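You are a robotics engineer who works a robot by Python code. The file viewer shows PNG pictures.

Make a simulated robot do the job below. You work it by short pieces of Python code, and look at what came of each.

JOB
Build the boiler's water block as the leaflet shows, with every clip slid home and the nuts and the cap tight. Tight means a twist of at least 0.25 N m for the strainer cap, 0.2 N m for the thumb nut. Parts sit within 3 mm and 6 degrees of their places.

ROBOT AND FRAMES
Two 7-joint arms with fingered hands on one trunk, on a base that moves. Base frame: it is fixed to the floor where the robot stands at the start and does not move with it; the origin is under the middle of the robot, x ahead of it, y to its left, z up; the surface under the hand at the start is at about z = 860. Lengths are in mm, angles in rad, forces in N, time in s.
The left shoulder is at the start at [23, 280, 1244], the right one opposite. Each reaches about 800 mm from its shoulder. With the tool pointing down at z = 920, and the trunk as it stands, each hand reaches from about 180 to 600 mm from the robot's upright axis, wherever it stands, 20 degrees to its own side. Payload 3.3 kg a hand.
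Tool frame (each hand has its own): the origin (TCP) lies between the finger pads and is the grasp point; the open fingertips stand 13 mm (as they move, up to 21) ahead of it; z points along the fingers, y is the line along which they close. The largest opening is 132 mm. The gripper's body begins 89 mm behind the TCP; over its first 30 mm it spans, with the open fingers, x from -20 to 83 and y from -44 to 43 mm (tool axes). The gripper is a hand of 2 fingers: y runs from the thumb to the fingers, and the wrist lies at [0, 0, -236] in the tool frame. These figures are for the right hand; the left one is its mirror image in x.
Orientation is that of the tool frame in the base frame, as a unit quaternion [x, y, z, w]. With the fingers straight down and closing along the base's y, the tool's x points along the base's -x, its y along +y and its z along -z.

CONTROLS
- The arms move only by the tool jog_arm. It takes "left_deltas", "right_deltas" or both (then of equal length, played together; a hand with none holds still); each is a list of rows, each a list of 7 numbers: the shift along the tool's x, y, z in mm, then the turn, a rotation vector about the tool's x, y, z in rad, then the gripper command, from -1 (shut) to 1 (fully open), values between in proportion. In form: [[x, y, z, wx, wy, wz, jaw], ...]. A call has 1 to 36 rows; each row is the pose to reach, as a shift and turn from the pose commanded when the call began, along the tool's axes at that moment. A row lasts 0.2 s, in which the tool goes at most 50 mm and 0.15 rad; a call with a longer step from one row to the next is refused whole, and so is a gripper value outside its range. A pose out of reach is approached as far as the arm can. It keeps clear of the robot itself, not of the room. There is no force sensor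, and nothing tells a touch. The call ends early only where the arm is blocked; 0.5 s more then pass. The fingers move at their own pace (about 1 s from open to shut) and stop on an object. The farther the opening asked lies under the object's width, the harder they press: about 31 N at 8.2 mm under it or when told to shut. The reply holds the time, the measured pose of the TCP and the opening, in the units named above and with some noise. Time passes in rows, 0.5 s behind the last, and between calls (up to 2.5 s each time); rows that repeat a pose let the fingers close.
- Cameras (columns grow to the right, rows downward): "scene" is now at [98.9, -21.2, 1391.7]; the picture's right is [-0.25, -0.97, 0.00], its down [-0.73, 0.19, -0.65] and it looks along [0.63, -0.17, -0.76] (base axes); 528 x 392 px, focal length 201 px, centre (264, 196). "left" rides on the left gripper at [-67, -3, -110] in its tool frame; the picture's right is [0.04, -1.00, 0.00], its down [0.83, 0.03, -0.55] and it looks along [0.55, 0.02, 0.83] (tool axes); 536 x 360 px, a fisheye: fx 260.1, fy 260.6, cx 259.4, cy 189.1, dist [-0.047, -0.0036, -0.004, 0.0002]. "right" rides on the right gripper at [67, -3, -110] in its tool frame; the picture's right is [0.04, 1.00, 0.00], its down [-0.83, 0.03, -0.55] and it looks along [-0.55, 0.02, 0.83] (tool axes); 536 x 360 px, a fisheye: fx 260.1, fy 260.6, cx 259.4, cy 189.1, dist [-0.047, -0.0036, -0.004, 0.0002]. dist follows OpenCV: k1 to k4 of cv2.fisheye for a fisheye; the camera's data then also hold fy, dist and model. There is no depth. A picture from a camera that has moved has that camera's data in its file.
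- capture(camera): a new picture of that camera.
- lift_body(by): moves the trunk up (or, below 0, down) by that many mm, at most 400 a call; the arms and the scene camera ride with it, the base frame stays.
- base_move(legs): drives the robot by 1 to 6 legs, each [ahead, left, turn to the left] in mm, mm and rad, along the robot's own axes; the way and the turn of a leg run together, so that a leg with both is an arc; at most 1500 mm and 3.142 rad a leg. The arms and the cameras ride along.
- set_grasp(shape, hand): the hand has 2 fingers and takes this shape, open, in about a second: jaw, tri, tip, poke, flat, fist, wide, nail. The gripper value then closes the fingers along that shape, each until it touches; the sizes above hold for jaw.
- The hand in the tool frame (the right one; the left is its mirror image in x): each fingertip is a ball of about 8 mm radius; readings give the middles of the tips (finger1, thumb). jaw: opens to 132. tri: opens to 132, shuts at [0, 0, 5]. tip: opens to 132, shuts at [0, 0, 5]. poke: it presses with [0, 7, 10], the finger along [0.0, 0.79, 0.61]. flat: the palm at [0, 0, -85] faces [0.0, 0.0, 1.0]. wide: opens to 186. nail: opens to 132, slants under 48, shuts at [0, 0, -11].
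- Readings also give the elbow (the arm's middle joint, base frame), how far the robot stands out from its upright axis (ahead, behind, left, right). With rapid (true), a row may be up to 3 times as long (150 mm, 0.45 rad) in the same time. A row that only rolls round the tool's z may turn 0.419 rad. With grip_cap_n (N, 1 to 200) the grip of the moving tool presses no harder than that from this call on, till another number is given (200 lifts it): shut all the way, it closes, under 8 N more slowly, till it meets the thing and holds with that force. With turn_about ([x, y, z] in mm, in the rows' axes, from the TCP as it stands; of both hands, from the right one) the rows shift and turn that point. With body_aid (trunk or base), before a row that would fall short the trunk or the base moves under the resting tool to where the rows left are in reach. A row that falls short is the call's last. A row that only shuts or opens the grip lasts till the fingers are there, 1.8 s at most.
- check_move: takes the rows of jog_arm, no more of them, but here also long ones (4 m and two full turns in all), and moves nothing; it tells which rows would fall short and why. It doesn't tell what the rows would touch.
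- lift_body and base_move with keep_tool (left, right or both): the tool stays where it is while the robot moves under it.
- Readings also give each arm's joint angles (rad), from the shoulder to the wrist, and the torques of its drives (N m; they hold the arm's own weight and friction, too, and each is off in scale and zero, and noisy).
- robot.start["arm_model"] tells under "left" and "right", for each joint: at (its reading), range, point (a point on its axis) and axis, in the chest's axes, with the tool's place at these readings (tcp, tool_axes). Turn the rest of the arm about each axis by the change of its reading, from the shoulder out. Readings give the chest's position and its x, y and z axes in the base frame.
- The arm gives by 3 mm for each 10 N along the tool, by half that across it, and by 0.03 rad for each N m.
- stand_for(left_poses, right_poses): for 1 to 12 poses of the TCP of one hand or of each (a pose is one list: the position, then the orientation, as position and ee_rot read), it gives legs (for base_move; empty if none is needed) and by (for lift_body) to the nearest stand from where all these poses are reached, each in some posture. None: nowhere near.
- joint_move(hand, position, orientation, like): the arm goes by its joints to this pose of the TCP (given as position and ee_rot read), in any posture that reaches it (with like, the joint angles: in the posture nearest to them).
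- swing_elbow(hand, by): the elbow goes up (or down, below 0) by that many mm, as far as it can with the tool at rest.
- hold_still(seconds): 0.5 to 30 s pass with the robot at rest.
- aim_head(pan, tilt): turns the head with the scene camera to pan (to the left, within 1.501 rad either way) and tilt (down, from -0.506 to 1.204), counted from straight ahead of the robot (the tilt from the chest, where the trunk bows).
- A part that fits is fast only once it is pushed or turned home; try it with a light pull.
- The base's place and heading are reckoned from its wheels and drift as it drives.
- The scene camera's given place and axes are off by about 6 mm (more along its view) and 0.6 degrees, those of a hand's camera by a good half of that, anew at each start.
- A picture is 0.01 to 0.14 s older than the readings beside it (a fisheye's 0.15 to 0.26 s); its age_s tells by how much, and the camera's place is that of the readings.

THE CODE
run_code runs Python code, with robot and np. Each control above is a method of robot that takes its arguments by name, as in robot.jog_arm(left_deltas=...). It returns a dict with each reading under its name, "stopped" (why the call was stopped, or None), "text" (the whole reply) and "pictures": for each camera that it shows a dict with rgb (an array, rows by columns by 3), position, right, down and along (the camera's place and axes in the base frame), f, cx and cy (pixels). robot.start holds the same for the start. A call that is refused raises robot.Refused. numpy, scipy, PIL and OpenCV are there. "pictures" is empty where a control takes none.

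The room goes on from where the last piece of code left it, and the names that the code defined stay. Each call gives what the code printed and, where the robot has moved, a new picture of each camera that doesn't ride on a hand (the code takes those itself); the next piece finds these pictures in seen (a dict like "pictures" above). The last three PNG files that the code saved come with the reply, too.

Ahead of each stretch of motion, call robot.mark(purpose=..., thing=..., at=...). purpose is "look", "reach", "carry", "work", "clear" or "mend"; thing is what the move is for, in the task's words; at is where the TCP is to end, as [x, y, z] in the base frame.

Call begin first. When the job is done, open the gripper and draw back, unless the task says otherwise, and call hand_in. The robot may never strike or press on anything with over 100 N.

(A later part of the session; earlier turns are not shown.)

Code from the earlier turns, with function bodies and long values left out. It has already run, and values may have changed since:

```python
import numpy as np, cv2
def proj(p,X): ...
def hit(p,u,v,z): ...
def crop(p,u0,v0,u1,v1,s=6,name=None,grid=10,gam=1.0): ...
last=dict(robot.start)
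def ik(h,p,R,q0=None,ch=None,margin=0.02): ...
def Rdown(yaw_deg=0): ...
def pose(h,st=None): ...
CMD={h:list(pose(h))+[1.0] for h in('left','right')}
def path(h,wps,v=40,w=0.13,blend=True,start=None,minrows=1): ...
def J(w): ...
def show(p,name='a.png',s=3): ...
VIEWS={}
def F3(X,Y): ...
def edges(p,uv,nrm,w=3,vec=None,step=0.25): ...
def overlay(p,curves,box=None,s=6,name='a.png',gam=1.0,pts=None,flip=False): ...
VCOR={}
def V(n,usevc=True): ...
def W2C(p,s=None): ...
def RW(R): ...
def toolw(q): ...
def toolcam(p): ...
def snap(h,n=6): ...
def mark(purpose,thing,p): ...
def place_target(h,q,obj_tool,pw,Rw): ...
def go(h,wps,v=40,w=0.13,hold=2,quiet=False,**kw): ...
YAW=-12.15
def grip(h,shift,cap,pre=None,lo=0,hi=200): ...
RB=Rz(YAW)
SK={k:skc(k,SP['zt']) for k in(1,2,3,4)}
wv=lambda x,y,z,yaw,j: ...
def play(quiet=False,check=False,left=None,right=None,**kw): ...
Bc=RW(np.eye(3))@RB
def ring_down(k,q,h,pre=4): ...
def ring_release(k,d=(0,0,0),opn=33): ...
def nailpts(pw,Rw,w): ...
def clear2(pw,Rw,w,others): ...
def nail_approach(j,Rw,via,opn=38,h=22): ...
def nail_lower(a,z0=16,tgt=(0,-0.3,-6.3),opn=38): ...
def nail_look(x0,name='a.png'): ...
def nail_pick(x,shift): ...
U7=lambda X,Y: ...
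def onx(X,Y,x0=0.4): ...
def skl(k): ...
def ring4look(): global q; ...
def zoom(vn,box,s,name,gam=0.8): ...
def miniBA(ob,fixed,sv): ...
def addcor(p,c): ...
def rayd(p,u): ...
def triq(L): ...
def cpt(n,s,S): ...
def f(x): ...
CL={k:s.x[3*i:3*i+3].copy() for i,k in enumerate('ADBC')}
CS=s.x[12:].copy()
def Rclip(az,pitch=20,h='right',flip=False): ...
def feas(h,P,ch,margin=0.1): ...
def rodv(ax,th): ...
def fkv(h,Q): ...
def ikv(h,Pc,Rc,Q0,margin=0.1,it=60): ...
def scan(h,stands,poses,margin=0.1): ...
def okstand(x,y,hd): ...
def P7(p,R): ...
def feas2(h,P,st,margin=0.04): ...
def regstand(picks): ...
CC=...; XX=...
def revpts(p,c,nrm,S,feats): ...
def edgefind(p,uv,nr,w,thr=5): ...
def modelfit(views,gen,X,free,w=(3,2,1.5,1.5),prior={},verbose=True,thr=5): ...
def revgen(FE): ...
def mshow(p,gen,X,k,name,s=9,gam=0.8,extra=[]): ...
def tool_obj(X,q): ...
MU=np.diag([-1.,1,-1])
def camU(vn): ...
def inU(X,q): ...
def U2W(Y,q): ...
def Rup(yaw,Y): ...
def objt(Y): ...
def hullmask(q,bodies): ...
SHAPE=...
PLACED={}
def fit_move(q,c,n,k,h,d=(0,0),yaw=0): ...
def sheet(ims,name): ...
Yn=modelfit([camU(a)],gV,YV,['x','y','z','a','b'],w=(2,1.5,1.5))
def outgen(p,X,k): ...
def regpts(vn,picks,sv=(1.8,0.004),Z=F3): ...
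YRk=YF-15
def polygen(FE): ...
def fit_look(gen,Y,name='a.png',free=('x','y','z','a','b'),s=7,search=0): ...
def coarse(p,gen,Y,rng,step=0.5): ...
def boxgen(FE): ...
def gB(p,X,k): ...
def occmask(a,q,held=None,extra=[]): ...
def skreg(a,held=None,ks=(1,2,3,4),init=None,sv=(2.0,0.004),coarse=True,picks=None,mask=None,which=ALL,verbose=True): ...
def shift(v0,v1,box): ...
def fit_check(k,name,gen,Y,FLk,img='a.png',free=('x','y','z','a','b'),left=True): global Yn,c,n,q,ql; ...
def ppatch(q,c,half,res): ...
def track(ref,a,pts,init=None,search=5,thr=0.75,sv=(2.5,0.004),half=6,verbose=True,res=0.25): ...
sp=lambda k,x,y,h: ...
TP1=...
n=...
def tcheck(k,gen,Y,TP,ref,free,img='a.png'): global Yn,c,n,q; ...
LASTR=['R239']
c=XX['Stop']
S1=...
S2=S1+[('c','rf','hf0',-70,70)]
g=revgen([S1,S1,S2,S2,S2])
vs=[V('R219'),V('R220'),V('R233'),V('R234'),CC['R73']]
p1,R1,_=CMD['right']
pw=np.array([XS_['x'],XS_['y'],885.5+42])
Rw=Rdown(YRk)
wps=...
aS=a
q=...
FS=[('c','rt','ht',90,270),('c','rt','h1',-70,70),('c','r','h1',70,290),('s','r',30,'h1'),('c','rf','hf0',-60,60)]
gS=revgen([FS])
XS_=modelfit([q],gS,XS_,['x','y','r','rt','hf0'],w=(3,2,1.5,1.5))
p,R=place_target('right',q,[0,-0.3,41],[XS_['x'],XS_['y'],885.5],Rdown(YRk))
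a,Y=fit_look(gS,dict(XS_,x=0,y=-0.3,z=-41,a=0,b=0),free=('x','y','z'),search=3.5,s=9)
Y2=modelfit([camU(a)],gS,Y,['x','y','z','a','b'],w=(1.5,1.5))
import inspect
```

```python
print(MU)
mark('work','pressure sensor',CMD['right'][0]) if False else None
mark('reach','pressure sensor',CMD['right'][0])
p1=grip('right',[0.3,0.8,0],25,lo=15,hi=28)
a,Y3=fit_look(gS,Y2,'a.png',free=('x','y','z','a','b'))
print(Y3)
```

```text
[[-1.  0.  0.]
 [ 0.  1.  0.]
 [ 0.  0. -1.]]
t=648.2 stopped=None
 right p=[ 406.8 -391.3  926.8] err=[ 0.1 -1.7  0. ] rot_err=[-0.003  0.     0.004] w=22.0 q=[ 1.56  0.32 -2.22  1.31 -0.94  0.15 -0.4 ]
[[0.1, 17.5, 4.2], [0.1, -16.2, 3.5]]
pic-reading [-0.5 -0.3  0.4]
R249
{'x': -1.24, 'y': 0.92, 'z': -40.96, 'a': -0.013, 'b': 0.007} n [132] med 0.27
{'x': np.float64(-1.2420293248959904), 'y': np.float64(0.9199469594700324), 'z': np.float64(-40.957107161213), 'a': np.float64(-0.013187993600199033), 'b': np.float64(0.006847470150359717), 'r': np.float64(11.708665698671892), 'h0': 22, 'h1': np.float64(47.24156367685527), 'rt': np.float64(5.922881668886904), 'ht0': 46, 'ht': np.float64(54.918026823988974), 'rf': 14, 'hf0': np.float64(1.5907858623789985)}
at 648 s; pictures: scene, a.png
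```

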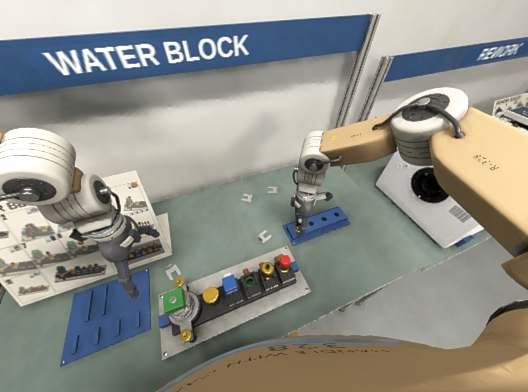

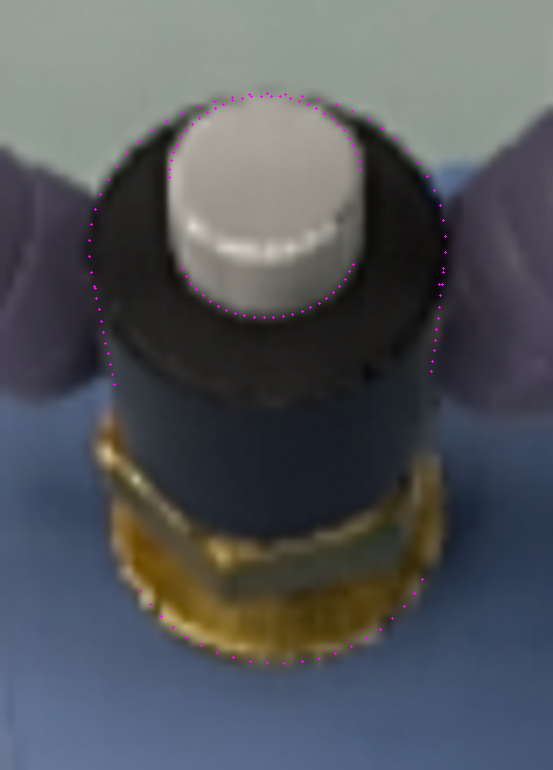

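```python
Y=dict(Y3); 
Rw=Rup(YRk,Y); 
pw=SK[2]+[0,0,19]-Rw@objt(Y)
print(pw, W2C(pw))
R1=CMD['right'][1]; p1=CMD['right'][0].copy()
pc=W2C(pw); Rc=RW(Rw)
mark('carry','pressure sensor',pc)
up=[[p1+[0,0,z],R1,-1] for z in (3,9,18,28,36)]
mid=W2C(pw+RB@[50,-8,8]); mid2=W2C(pw+RB@[20,0,4])
s=path('right',[(p1+[-3,10,50],None,-1),(mid,Rc,-1),(mid2,Rc,-1),(pc,Rc,-1)],v=35,start=up[-1])
rows=up+s+[s[-1]]*3
print(len(rows))
play(right=rows,check=True)
play(right=rows)
a=snap('right'); b=snap('left')
LASTR[0]
print(LASTR, VCOR[LASTR[0]])
q=track('R237',a,TP1,init=VCOR['R237']) if False else None
sheet([crop(VIEWS[a],170,30,360,250,s=5,grid=0).rotate(180)],'a.png')
```

```text
[ 338.2   -143.561  983.577] [ 339.195 -143.61   983.577]
19
every row is in reach
right fingertips at the last pose, as now bent (base frame): [[323.0, -136.0, 980.0], [353.0, -152.0, 980.0]]
t=652.7 stopped=None
 right p=[ 339.2 -145.3  983. ] err=[ 0.  -1.7 -0.6] rot_err=[0.003 0.001 0.002] w=21.2 q=[ 1.58 -0.12 -1.92  1.68 -1.23 -0.02  0.36]
pic-reading [-1.6 -0.3  0.3]
R250
pic-reading [-0.8  0.2  0.1]
L251
['R245'] [ 0.443  2.762  0.505  0.002  0.003 -0.   ]
at 653 s; pictures: scene, a.png
```

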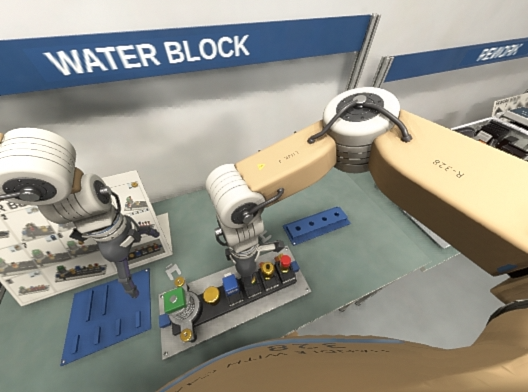

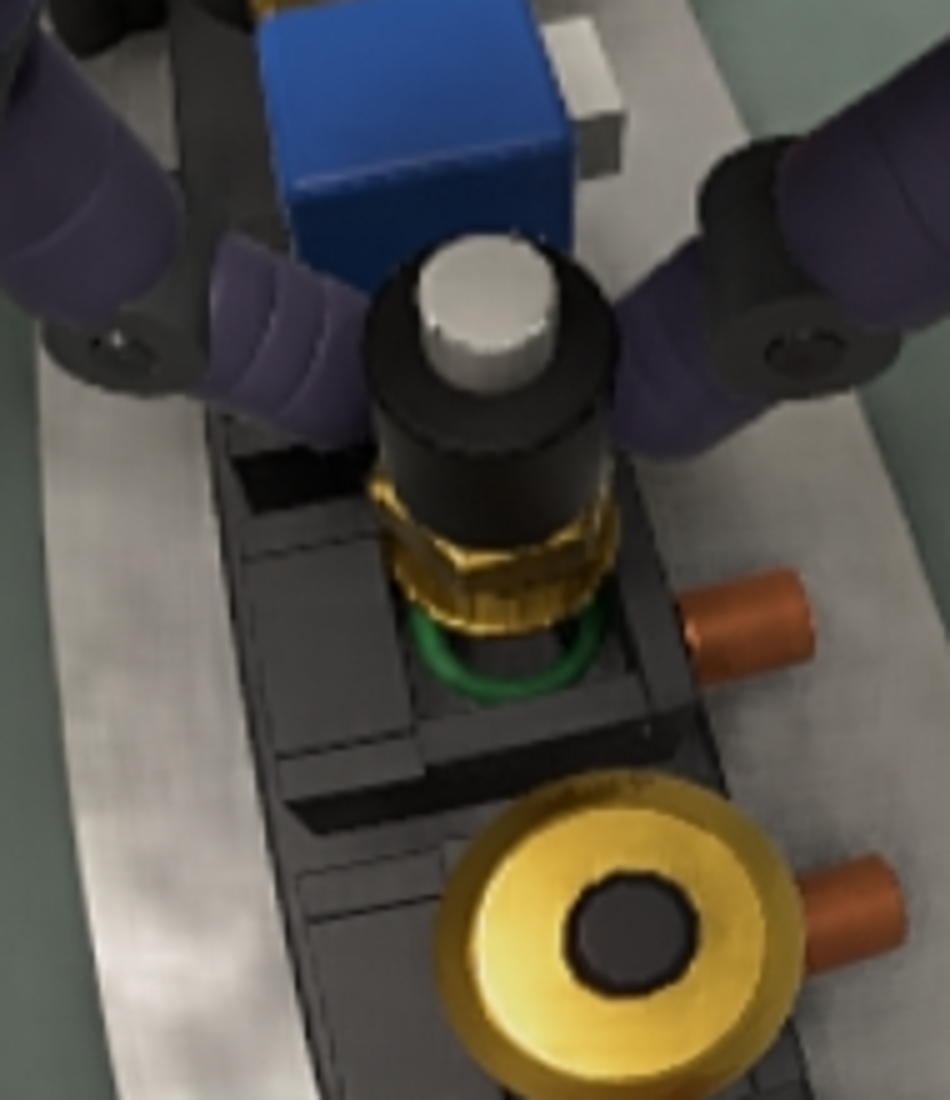

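```python
print(SHAPE.keys())
LASTR[0]='R234'
FLS=[('s','r',24,44),('c','rf',1.2,60,120),('c','rf',1.2,240,300)]
Y.setdefault('rs',8.6)
FLS=[('s','r',24,44),('s','rs',-14,-4),('c','rf',1.2,60,120),('c','rf',1.2,240,300)]
off=fit_check(2,'S',gS,Y,FLS,'a.png'); print(off)
```

```text
dict_keys(['V', 'R', 'S', 'B'])
pic-reading [-1.6 -0.3  0.3]
R252
R252 [1.  2.3 1.1] [ 1.5 -0.8  1. ] n 51 med 0.22 
{'x': -1.62, 'y': 0.81, 'z': -40.65, 'a': -0.023, 'b': 0.01} n [128] med 0.29
new [ 0.08  0.48 20.12] [-0.005 -0.014  1.   ]
kept [ 0.07  0.87 19.81] [ 0.001 -0.005  1.   ]
pic-reading [-0.8  0.2  0.1]
L253
L253 [3.8 3.2 1.2] [ 4.2  6.9 -1. ] n 15 med 0.2 
[ 0.072  0.869 19.808]
at 653 s; pictures: a.png
```

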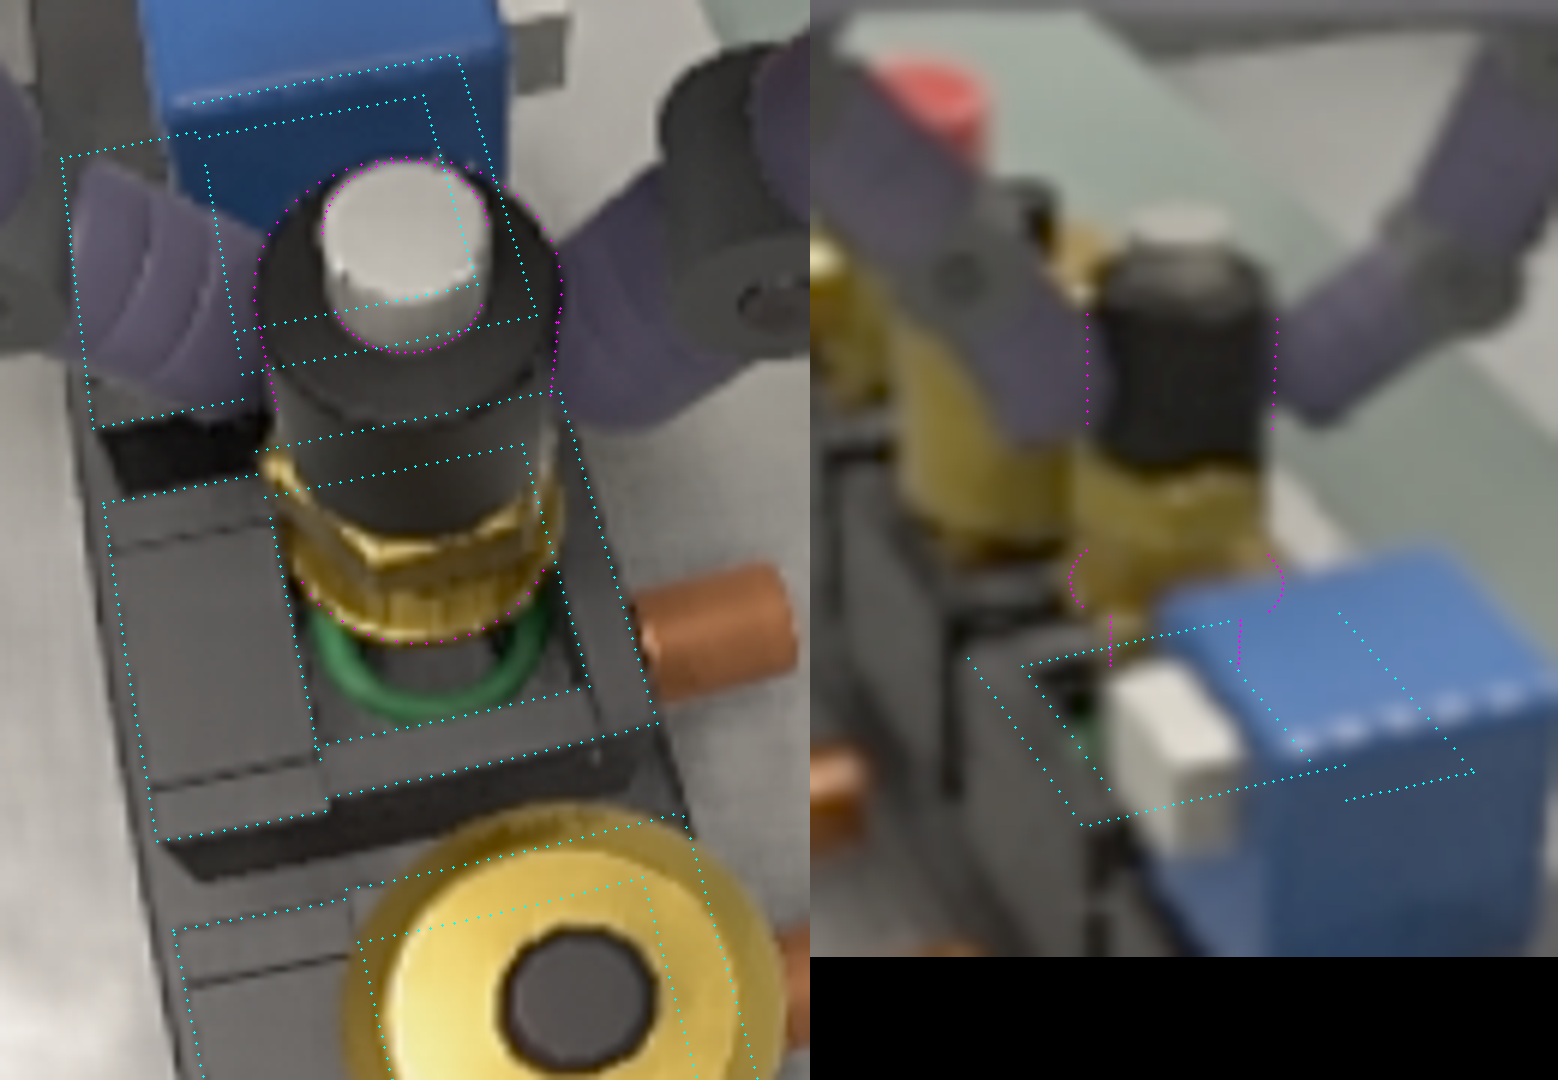

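```python
p,R=fit_move(q,c,n,2,7,d=(0.6,1.0)); print(p-CMD['right'][0])
mark('carry','pressure sensor',p)
go('right',[(p,R,-1)],v=5,hold=3)
off=fit_check(2,'S',gS,Y,FLS,'a.png'); print(off)
```

```text
[  0.546   0.211 -12.812]
t=654.4 stopped=None
 right p=[ 338.7 -144.7  971.3] err=[-1.  -1.3  0.5] rot_err=[ 0.002  0.002 -0.001] w=21.2 q=[ 1.55 -0.13 -1.94  1.64 -1.22 -0.04  0.34]
pic-reading [-0.2 -1.1 -0.4]
R254
R254 [2.6 0.6 0.3] [-1.  -1.6  0.9] n 45 med 0.2 
{'x': -1.48, 'y': 0.8, 'z': -40.77, 'a': -0.026, 'b': 0.011} n [128] med 0.29
new [ 2.36 -1.02  6.96] [-0.008 -0.007  1.   ]
kept [ 2.31 -0.77  6.76] [-0.     0.004  1.   ]
pic-reading [-0.8  0.2  0.2]
L255
L255 [3.  3.4 0.9] [ 4.3  6.9 -2.6] n 14 med 0.3 
[ 2.309 -0.768  6.764]
at 654 s; pictures: scene, a.png
```

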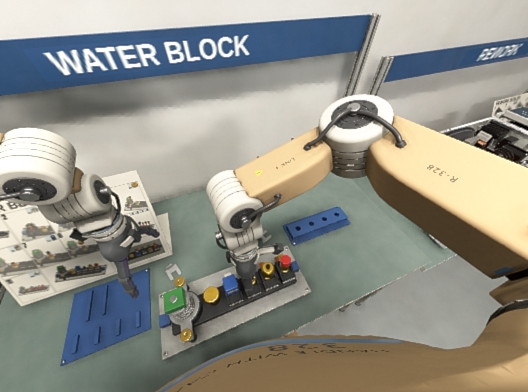

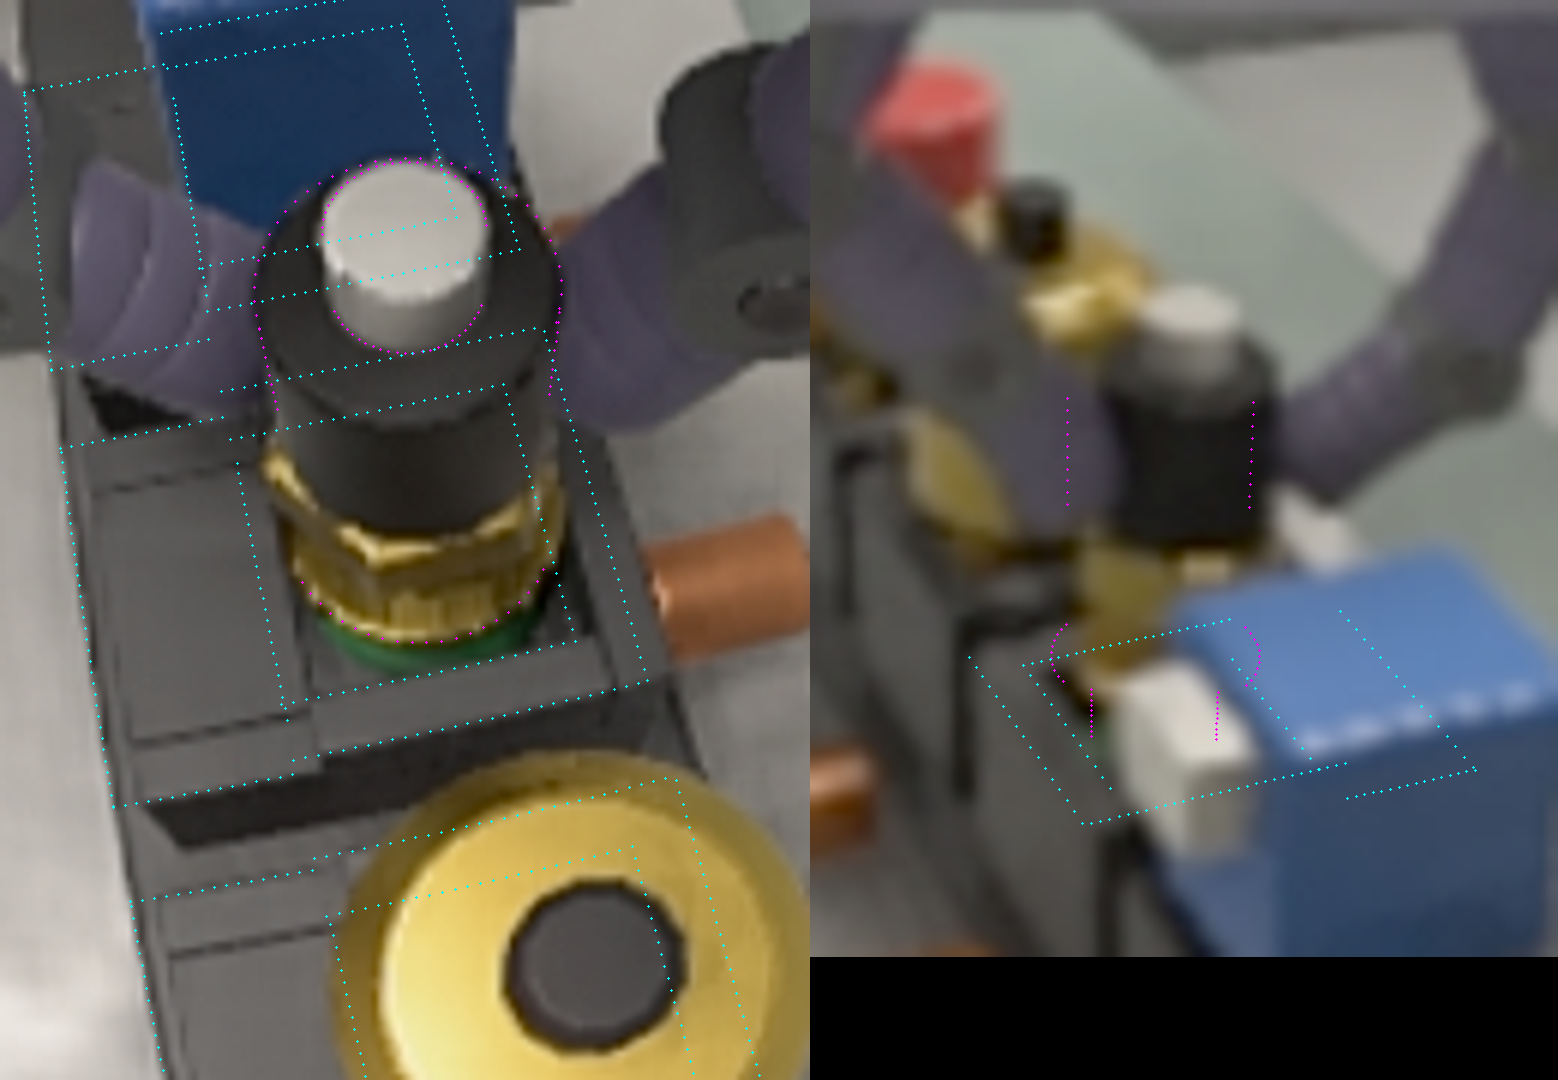

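```python
print(np.array(TP1).round(1))
TP2=[sp(2,-35.8,-21.75,-6.3),sp(2,-35.8,21.75,-6.3),sp(2,-35.8,-15.6,-6.3),sp(2,-35.8,15.6,-6.3),sp(3,-35.8,21.75,-6.3),sp(3,-35.8,15.6,-6.3),sp(2,-15.6,-21.75,-2),sp(2,21.75,-21.75,0),sp(1,-35.8,-21.75,-6.3),sp(3,-35.8,-21.75,-6.3),sp(3,-35.8,-15.6,-6.3)]
q=track('R252','R254',TP2,init=VCOR['R252'],half=5)
LASTR[0]='R254'
qu=camU('R254')
for nm,YY in(('new',Yn),('kept',Y)): c,n=U2W(YY,q);print(nm,((c-SK[2])@RB).round(2),(n/n[2]@RB).round(3))
q2=skreg('R254',(lambda q:U2W(Y,q)[0],'S'),init=VCOR['R254'],coarse=False)
for nm,YY in(('new',Yn),('kept',Y)): c,n=U2W(YY,q2);print(nm,((c-SK[2])@RB).round(2),(n/n[2]@RB).round(3))
ql=dict(V('L253'));ql['rgb']=VIEWS['L255']['rgb'];u=proj(ql,SK[2][None])[0].astype(int)
XW=dict(Y);XW.update(x=c[0],y=c[1],z=c[2],a=n[0]/n[2],b=n[1]/n[2]);gl=revgen([FLS])
sheet([overlay(q2,[proj(qu,gS(qu,Yn,0)[0]),proj(q2,np.vstack([skl(j) for j in(1,2,3,4)]))],box=(195,50,330,230),s=6,name=None,flip=True,gam=0.7),overlay(ql,[proj(ql,gl(ql,XW,0)[0]),proj(ql,skl(2)[::2])],box=(u[0]-34,u[1]-22,u[0]+34,min(360,u[1]+65)),s=11,name=None,flip=True,gam=0.6)],'a.png')
```

```text
[[ 335.9  -70.7  920.6]
 [ 328.3 -105.8  920.6]
 [ 316.5  -66.5  917.3]
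 [ 308.9 -101.7  917.3]
 [ 305.1 -119.5  917.3]
 [ 297.5 -154.7  917.3]
 [ 324.5 -123.6  920.6]
 [ 316.9 -158.8  920.6]
 [ 330.2 -135.1  911.8]
 [ 326.8 -150.7  911.8]
 [ 293.7 -172.4  917.3]
 [ 286.1 -207.6  917.3]
 [ 311.1   50.2  939.1]
 [ 232.9 -281.   869.7]
 [ 568.4  108.6  866.9]]
R254 [0.1 1.1 0.6] [ 0.4 -0.6  1.9] n 10 [0.1 0.2 0.3 0.2 0.1 0.2 0.4 0.8 0.6 0.1]
new [-0.43 -0.92  7.36] [-0.007 -0.008  1.   ]
kept [-0.48 -0.67  7.17] [0.001 0.003 1.   ]
R254 [ 0.2  1.2 -0.3] [-0.2 -0.7  2.4] n 54 med 0.31 
new [-0.36 -0.86  6.45] [-0.007 -0.007  1.   ]
kept [-0.42 -0.6   6.25] [0.001 0.004 1.   ]
at 654 s; pictures: a.png
```

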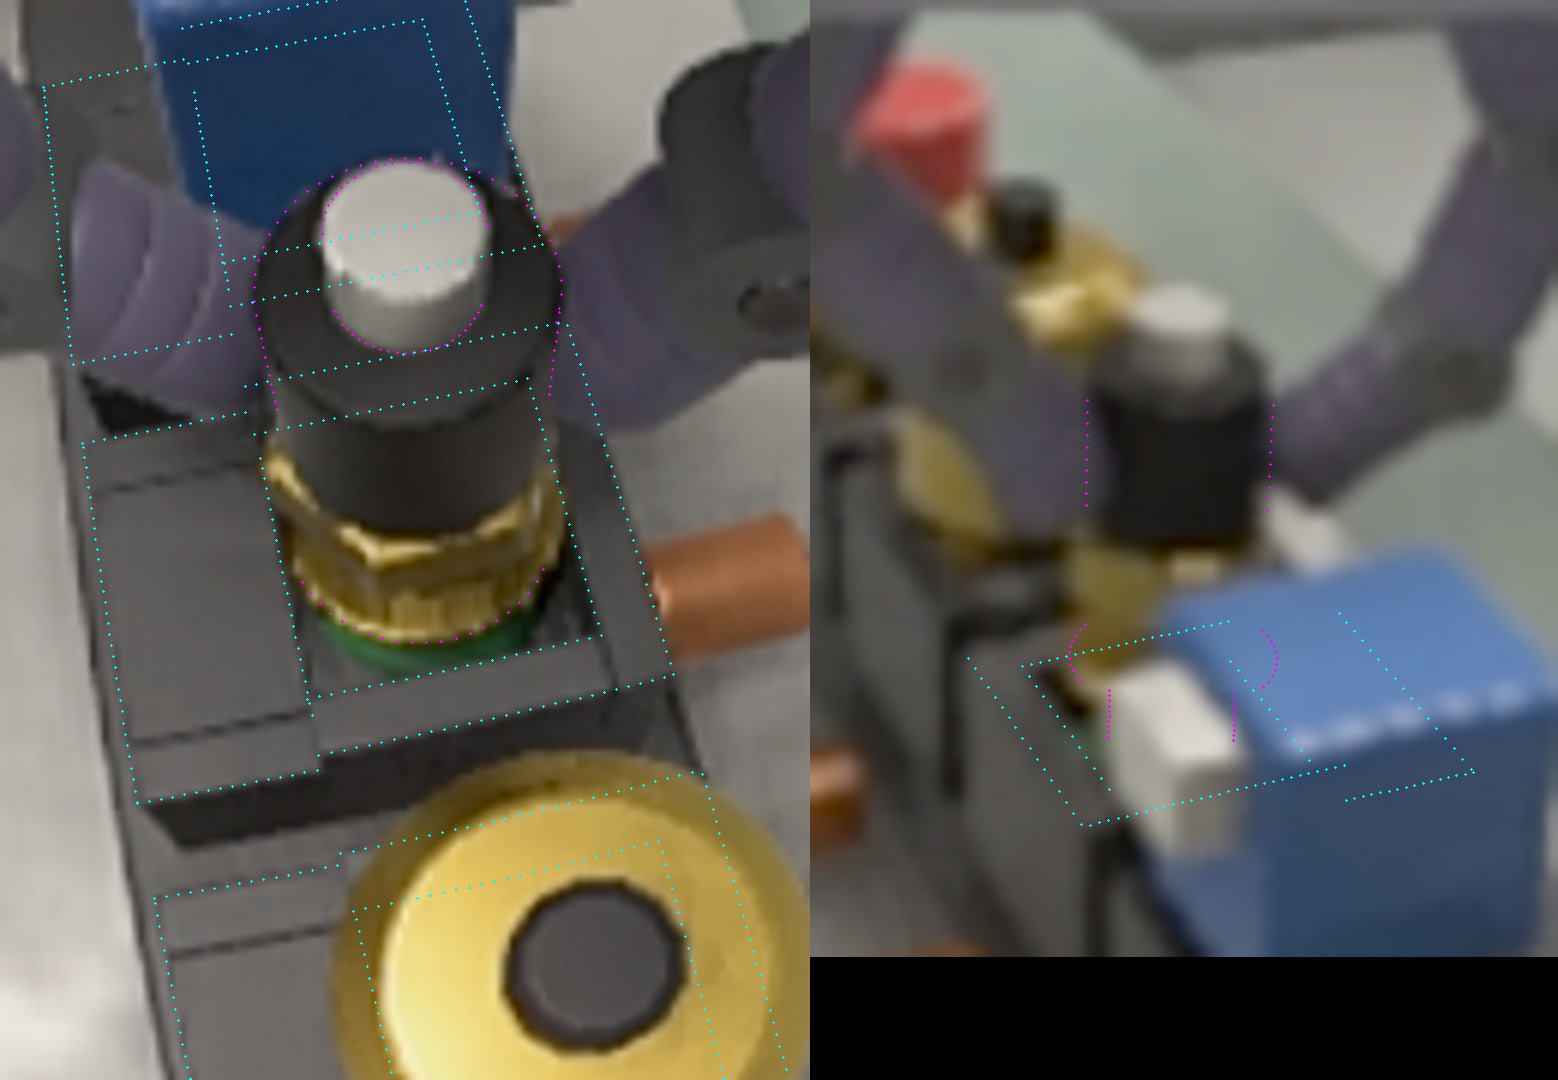

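```python
p0=CMD['right'][0].copy();R=CMD['right'][1]
sh=Bc@np.array([1.1,1.0,0]) if Bc.shape==(3,3) else None
print(sh)
mark('carry','pressure sensor',p0+sh+[0,0,-20.5])
rows=[[p0+sh+[0,0,-z],R,-1] for z in (0.3,1.5,3.5,6,8.5,11,11,11)]
play(right=rows)
off=tcheck(2,gS,Y,TP2,'R252',('x','y','z','a','b'))
```

```text
[1.288 0.743 0.   ]
t=656.1 stopped=None
 right p=[ 340.3 -144.2  960.1] err=[-0.7 -1.5  0.3] rot_err=[ 0.002  0.002 -0.001] w=21.2 q=[ 1.53 -0.14 -1.96  1.61 -1.2  -0.05  0.32]
pic-reading [-0.6 -0.3 -0.5]
R256
R256 [0.1 1.2 2.3] [ 1.1 -0.7  1.1] n 10 [0.  0.4 0.6 0.9 0.1 0.3 1.2 1.  0.4 0.3]
{'x': -1.71, 'y': 1.51, 'z': -40.5, 'a': -0.02, 'b': -0.004} n [126] med 0.3
new [ 0.08  0.36 -1.84] [ 0.009 -0.006  1.   ]
kept [ 0.77  0.65 -2.31] [0.001 0.003 1.   ]
pic-reading [-0.7  0.1  0.1]
L257
at 656 s; pictures: scene, a.png
```

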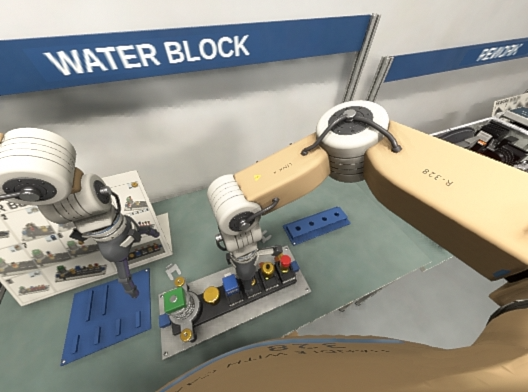

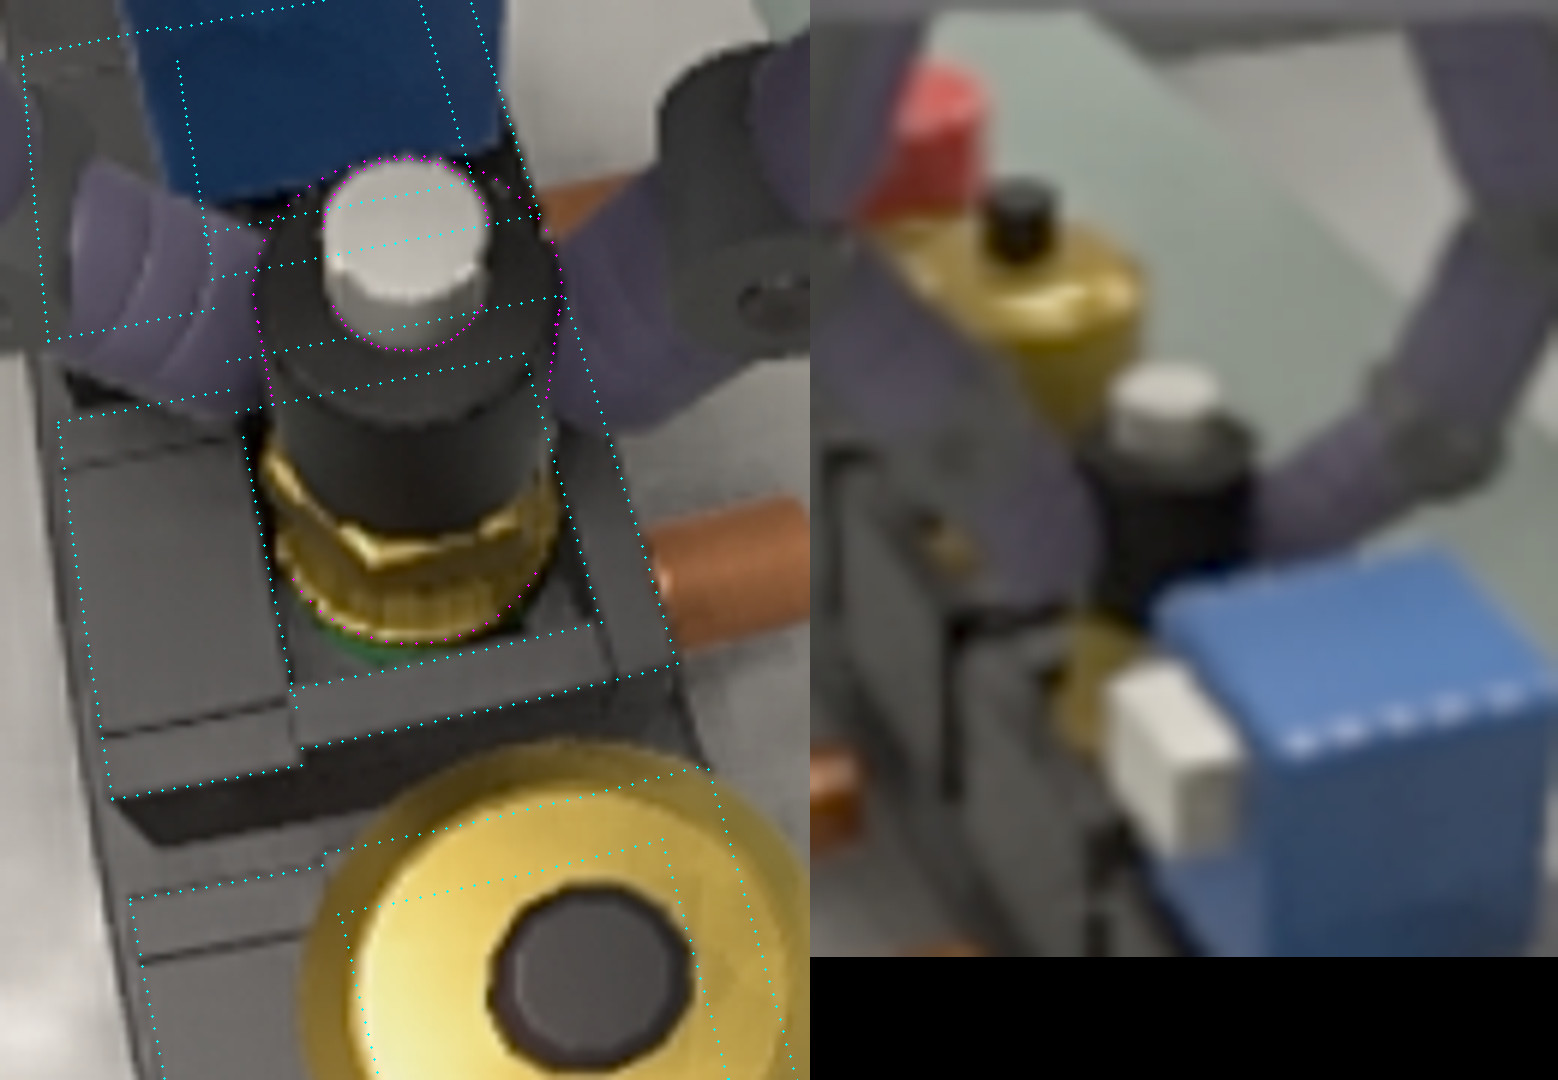

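```python
sh2=Bc@np.array([0.6,0.8,0])
rows=[[p0+sh2+[0,0,-z],R,-1] for z in (13,15.5,18,19.5,20.5,20.5,20.5)]
play(right=rows)
q=None
a=snap('right');q=track('R252',a,TP2,init=VCOR['R254'],half=5,sv=(1.2,0.003));q=skreg(a,(lambda q:U2W(Y,q)[0],'S'),init=VCOR[a],coarse=False);LASTR[0]=a;qu=camU(a)
Yn=modelfit([qu],gS,Y,['x','y','z','a','b'],w=(2,1.5,1.5))
for nm,YY in(('new',Yn),('kept',Y)): c,n=U2W(YY,q);print(nm,((c-SK[2])@RB).round(2),(n/n[2]@RB).round(3))
b=snap('left');ql=dict(V('L253'));ql['rgb']=VIEWS[b]['rgb']
XW=dict(Y);XW.update(x=c[0],y=c[1],z=c[2],a=n[0]/n[2],b=n[1]/n[2])
sheet([overlay(q,[proj(qu,gS(qu,Yn,0)[0]),proj(q,np.vstack([skl(j) for j in(1,2,3,4)]))],box=(195,50,330,230),s=6,name=None,flip=True,gam=0.7),overlay(ql,[proj(ql,gl(ql,XW,0)[0]),proj(ql,skl(2)[::2])],box=(u[0]-34,u[1]-22,u[0]+34,min(360,u[1]+65)),s=11,name=None,flip=True,gam=0.6)],'a.png')
```

```text
t=657.6 stopped=None
 right p=[ 341.1 -144.2  955.1] err=[ 0.6 -1.5  4.8] rot_err=[ 0.002  0.002 -0.001] w=21.4 q=[ 1.52 -0.15 -1.97  1.59 -1.2  -0.06  0.3 ]
pic-reading [-0.7 -1.  -0.8]
R258
R258 [-0.8  1.4  0.4] [0.9 0.4 1.9] n 9 [0.1 0.7 0.7 0.4 0.4 1.2 1.9 0.2 0.3]
R258 [-0.4  1.6 -0.7] [-0.5  0.1  0.8] n 46 med 0.2 
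{'x': -1.29, 'y': 1.47, 'z': -40.49, 'a': -0.021, 'b': 0.003} n [125] med 0.3
new [  0.36   0.59 -10.1 ] [ 0.002 -0.004  1.   ]
kept [  0.9    0.49 -10.57] [0.    0.005 1.   ]
pic-reading [-0.8  0.1  0.2]
L259
at 658 s; pictures: scene, a.png
```

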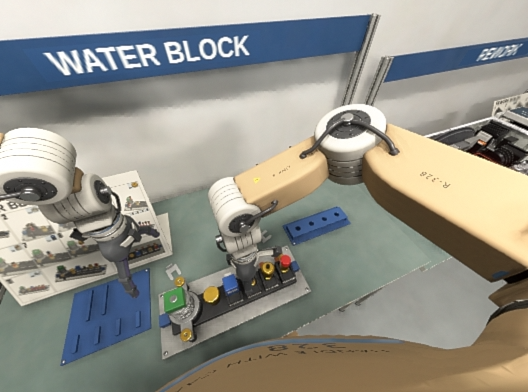

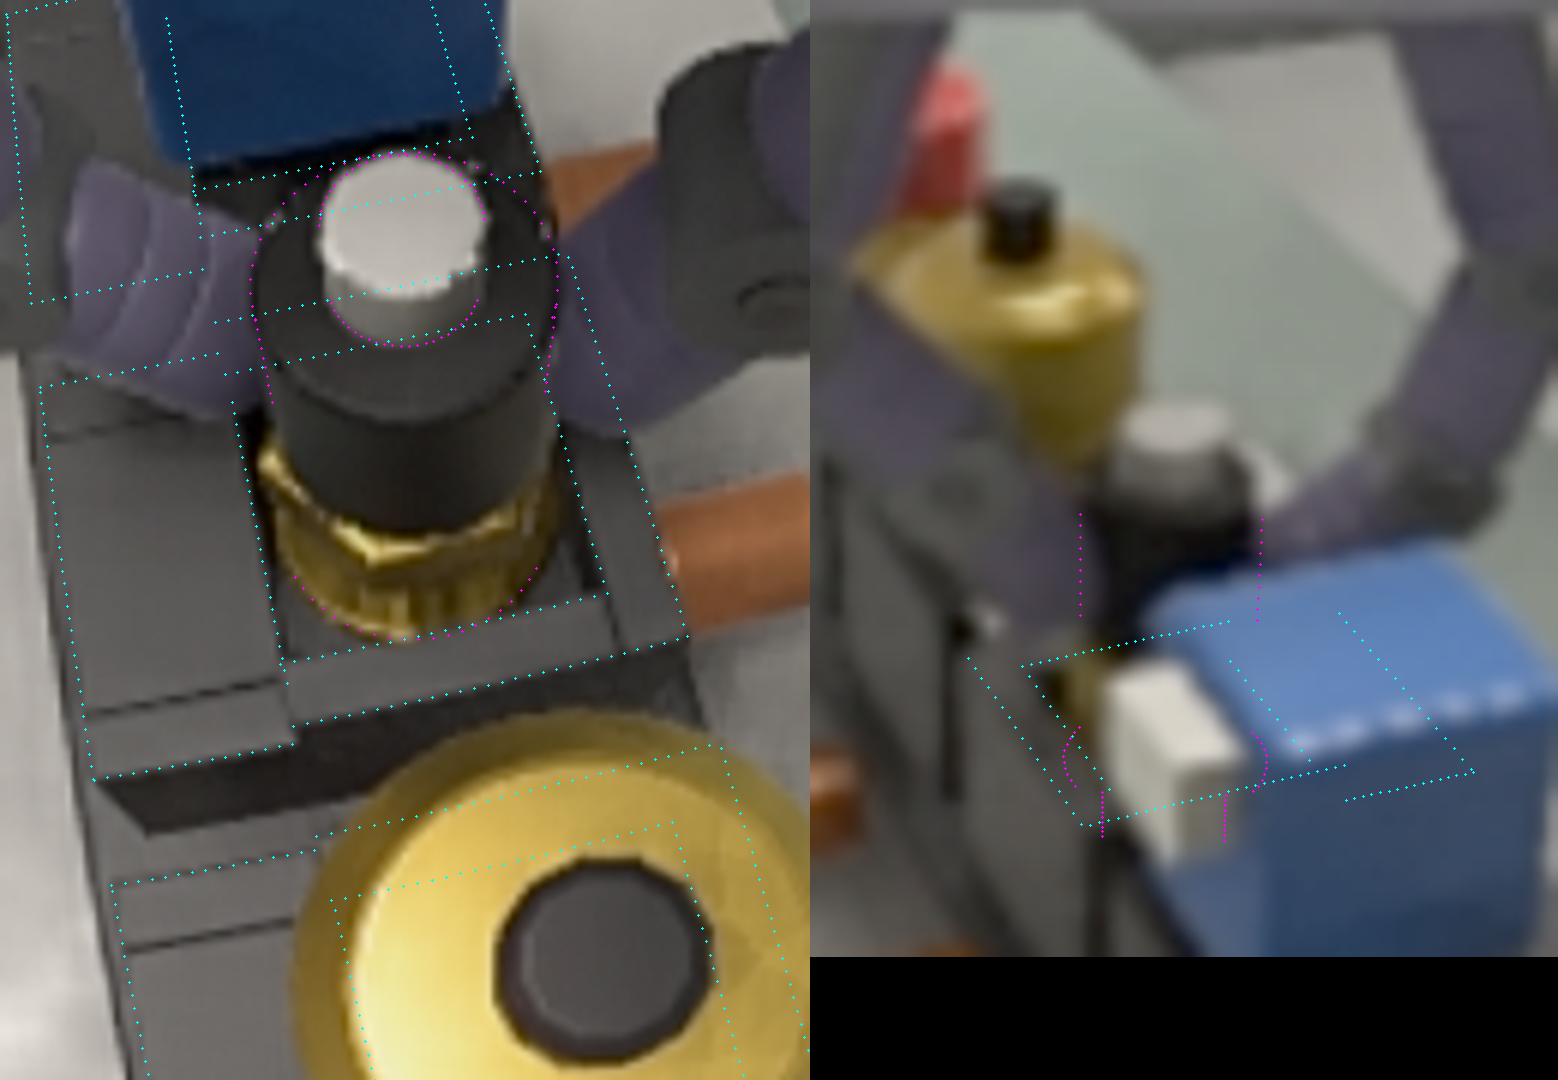

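```python
PLACED['S']=2
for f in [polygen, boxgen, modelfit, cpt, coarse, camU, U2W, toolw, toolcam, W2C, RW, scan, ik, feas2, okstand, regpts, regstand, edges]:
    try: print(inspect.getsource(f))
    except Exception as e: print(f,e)
print(CS, CL); print(last['left_joints'] if 'left_joints' in last else [k for k in last])
```

```text
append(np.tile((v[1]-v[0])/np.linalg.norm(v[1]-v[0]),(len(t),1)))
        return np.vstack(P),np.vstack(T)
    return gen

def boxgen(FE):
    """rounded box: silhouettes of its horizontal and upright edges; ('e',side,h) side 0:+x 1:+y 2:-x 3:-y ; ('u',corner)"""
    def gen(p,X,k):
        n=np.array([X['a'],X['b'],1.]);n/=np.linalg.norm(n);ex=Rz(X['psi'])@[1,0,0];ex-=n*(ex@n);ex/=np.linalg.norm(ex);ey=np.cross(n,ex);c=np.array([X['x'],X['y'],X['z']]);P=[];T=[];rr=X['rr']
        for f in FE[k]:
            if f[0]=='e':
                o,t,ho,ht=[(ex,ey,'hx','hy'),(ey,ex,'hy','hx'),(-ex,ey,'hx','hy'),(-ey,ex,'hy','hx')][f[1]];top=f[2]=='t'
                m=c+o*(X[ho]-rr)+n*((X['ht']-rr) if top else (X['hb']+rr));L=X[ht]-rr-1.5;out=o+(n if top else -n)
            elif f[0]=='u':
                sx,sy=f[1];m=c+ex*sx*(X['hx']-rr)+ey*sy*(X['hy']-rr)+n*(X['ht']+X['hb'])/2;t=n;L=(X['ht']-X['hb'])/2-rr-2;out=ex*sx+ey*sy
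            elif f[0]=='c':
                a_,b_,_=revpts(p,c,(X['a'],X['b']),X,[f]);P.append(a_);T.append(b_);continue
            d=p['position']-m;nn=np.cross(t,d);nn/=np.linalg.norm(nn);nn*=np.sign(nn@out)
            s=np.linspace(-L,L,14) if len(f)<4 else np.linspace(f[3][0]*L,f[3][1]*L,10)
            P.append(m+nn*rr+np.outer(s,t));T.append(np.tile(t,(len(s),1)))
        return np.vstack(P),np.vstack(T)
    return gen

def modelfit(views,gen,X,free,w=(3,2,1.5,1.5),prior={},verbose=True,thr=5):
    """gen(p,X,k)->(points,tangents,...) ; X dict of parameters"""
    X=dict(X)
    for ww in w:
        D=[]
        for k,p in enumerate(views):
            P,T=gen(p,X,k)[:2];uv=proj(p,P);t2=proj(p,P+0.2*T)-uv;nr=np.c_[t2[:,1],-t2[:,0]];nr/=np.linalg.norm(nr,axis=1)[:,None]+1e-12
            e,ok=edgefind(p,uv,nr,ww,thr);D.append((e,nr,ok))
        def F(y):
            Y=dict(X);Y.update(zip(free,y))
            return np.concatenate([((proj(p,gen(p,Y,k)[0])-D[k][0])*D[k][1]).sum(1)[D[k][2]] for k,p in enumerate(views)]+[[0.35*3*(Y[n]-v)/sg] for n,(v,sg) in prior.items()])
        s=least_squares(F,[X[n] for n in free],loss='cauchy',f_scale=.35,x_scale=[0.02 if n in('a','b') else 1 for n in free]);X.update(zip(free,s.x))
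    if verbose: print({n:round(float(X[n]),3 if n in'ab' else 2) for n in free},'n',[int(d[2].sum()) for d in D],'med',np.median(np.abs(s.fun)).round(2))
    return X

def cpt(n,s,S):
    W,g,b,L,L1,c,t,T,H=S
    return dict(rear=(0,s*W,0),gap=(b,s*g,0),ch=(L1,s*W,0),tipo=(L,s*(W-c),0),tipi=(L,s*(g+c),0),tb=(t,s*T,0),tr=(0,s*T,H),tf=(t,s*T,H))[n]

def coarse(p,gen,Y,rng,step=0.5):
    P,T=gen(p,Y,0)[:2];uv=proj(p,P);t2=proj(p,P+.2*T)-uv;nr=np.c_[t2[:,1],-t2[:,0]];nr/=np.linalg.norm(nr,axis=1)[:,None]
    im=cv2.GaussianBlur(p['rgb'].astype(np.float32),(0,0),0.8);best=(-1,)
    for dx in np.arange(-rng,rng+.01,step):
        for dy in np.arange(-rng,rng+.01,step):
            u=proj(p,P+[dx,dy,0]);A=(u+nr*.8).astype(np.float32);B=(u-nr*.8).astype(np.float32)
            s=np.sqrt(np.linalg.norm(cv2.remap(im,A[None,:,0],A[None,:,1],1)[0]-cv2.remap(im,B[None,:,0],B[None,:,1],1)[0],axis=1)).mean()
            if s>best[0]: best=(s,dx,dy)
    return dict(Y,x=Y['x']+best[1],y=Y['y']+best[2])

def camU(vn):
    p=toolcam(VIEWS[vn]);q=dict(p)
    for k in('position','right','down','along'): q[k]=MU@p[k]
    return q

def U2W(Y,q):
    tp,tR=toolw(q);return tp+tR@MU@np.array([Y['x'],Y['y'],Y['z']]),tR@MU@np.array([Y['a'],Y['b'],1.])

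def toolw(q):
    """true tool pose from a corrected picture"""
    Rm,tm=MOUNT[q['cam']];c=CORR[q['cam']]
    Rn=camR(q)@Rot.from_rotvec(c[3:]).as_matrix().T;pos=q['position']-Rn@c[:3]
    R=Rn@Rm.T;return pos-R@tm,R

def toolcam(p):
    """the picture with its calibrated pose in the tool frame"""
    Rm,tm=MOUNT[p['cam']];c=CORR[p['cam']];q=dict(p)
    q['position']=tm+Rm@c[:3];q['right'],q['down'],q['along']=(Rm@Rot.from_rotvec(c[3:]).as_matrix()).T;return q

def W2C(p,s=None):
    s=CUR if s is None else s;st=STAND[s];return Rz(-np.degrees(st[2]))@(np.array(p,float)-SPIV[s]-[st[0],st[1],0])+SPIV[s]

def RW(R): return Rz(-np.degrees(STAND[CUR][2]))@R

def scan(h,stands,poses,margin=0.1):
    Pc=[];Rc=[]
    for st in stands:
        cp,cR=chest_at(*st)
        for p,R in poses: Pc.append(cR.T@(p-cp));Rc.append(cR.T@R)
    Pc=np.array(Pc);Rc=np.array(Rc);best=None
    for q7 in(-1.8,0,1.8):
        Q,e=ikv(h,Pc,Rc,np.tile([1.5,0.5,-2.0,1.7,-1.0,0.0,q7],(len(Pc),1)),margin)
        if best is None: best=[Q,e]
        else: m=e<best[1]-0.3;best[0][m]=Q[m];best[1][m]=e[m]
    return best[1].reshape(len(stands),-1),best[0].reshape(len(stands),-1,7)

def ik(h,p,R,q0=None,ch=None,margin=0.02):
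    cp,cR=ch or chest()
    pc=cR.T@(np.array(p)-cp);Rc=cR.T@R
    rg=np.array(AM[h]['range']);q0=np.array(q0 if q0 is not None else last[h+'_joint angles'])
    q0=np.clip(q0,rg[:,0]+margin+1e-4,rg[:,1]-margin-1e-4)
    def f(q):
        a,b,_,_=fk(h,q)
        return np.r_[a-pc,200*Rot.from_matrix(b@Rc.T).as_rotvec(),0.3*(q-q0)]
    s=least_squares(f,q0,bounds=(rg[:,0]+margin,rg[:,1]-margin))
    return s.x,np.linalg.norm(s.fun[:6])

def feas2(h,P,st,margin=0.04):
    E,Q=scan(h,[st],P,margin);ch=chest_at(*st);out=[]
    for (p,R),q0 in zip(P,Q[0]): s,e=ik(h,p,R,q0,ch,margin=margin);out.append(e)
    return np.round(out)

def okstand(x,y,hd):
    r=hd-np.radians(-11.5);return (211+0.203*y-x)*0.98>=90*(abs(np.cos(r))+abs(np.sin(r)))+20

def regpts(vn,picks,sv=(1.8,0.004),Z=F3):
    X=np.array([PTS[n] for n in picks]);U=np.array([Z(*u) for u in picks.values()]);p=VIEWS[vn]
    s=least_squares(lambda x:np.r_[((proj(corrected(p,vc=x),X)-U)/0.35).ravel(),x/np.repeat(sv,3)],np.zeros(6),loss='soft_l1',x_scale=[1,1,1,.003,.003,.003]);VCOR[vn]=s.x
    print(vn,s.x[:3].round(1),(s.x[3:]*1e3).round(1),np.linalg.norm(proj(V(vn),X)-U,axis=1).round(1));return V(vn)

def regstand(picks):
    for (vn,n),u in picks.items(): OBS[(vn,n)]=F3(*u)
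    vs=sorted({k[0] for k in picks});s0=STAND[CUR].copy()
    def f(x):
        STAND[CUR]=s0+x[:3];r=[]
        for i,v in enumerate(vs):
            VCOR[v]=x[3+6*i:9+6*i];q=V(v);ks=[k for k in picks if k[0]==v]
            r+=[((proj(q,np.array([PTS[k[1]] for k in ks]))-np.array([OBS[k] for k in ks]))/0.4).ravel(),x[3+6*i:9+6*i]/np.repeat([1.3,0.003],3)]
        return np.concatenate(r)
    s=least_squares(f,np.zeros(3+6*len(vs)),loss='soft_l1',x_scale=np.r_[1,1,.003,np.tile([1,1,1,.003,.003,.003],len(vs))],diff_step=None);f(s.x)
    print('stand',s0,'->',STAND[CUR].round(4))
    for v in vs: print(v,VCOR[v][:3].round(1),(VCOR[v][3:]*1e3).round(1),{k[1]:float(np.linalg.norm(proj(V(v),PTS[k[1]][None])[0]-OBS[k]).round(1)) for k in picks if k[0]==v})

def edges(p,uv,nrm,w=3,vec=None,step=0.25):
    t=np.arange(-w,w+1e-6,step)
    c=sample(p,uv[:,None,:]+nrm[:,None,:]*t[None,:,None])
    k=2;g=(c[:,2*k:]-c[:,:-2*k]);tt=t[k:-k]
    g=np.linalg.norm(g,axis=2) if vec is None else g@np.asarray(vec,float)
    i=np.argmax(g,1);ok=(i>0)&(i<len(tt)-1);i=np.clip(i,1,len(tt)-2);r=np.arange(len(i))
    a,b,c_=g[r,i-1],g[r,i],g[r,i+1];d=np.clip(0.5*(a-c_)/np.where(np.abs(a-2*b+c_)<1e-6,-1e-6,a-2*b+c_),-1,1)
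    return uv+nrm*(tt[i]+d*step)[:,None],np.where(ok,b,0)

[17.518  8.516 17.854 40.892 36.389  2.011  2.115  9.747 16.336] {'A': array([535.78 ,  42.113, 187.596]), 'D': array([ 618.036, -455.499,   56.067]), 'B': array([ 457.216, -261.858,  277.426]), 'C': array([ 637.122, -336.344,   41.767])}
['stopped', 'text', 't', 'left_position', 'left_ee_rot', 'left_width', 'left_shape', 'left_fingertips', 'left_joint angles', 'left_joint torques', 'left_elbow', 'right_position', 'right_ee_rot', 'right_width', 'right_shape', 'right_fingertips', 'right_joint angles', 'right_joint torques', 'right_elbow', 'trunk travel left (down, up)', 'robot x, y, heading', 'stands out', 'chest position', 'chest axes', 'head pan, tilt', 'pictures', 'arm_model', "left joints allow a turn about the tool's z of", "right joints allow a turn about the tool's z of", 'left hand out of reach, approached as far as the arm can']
at 658 s; pictures: none, as the robot has not moved
```

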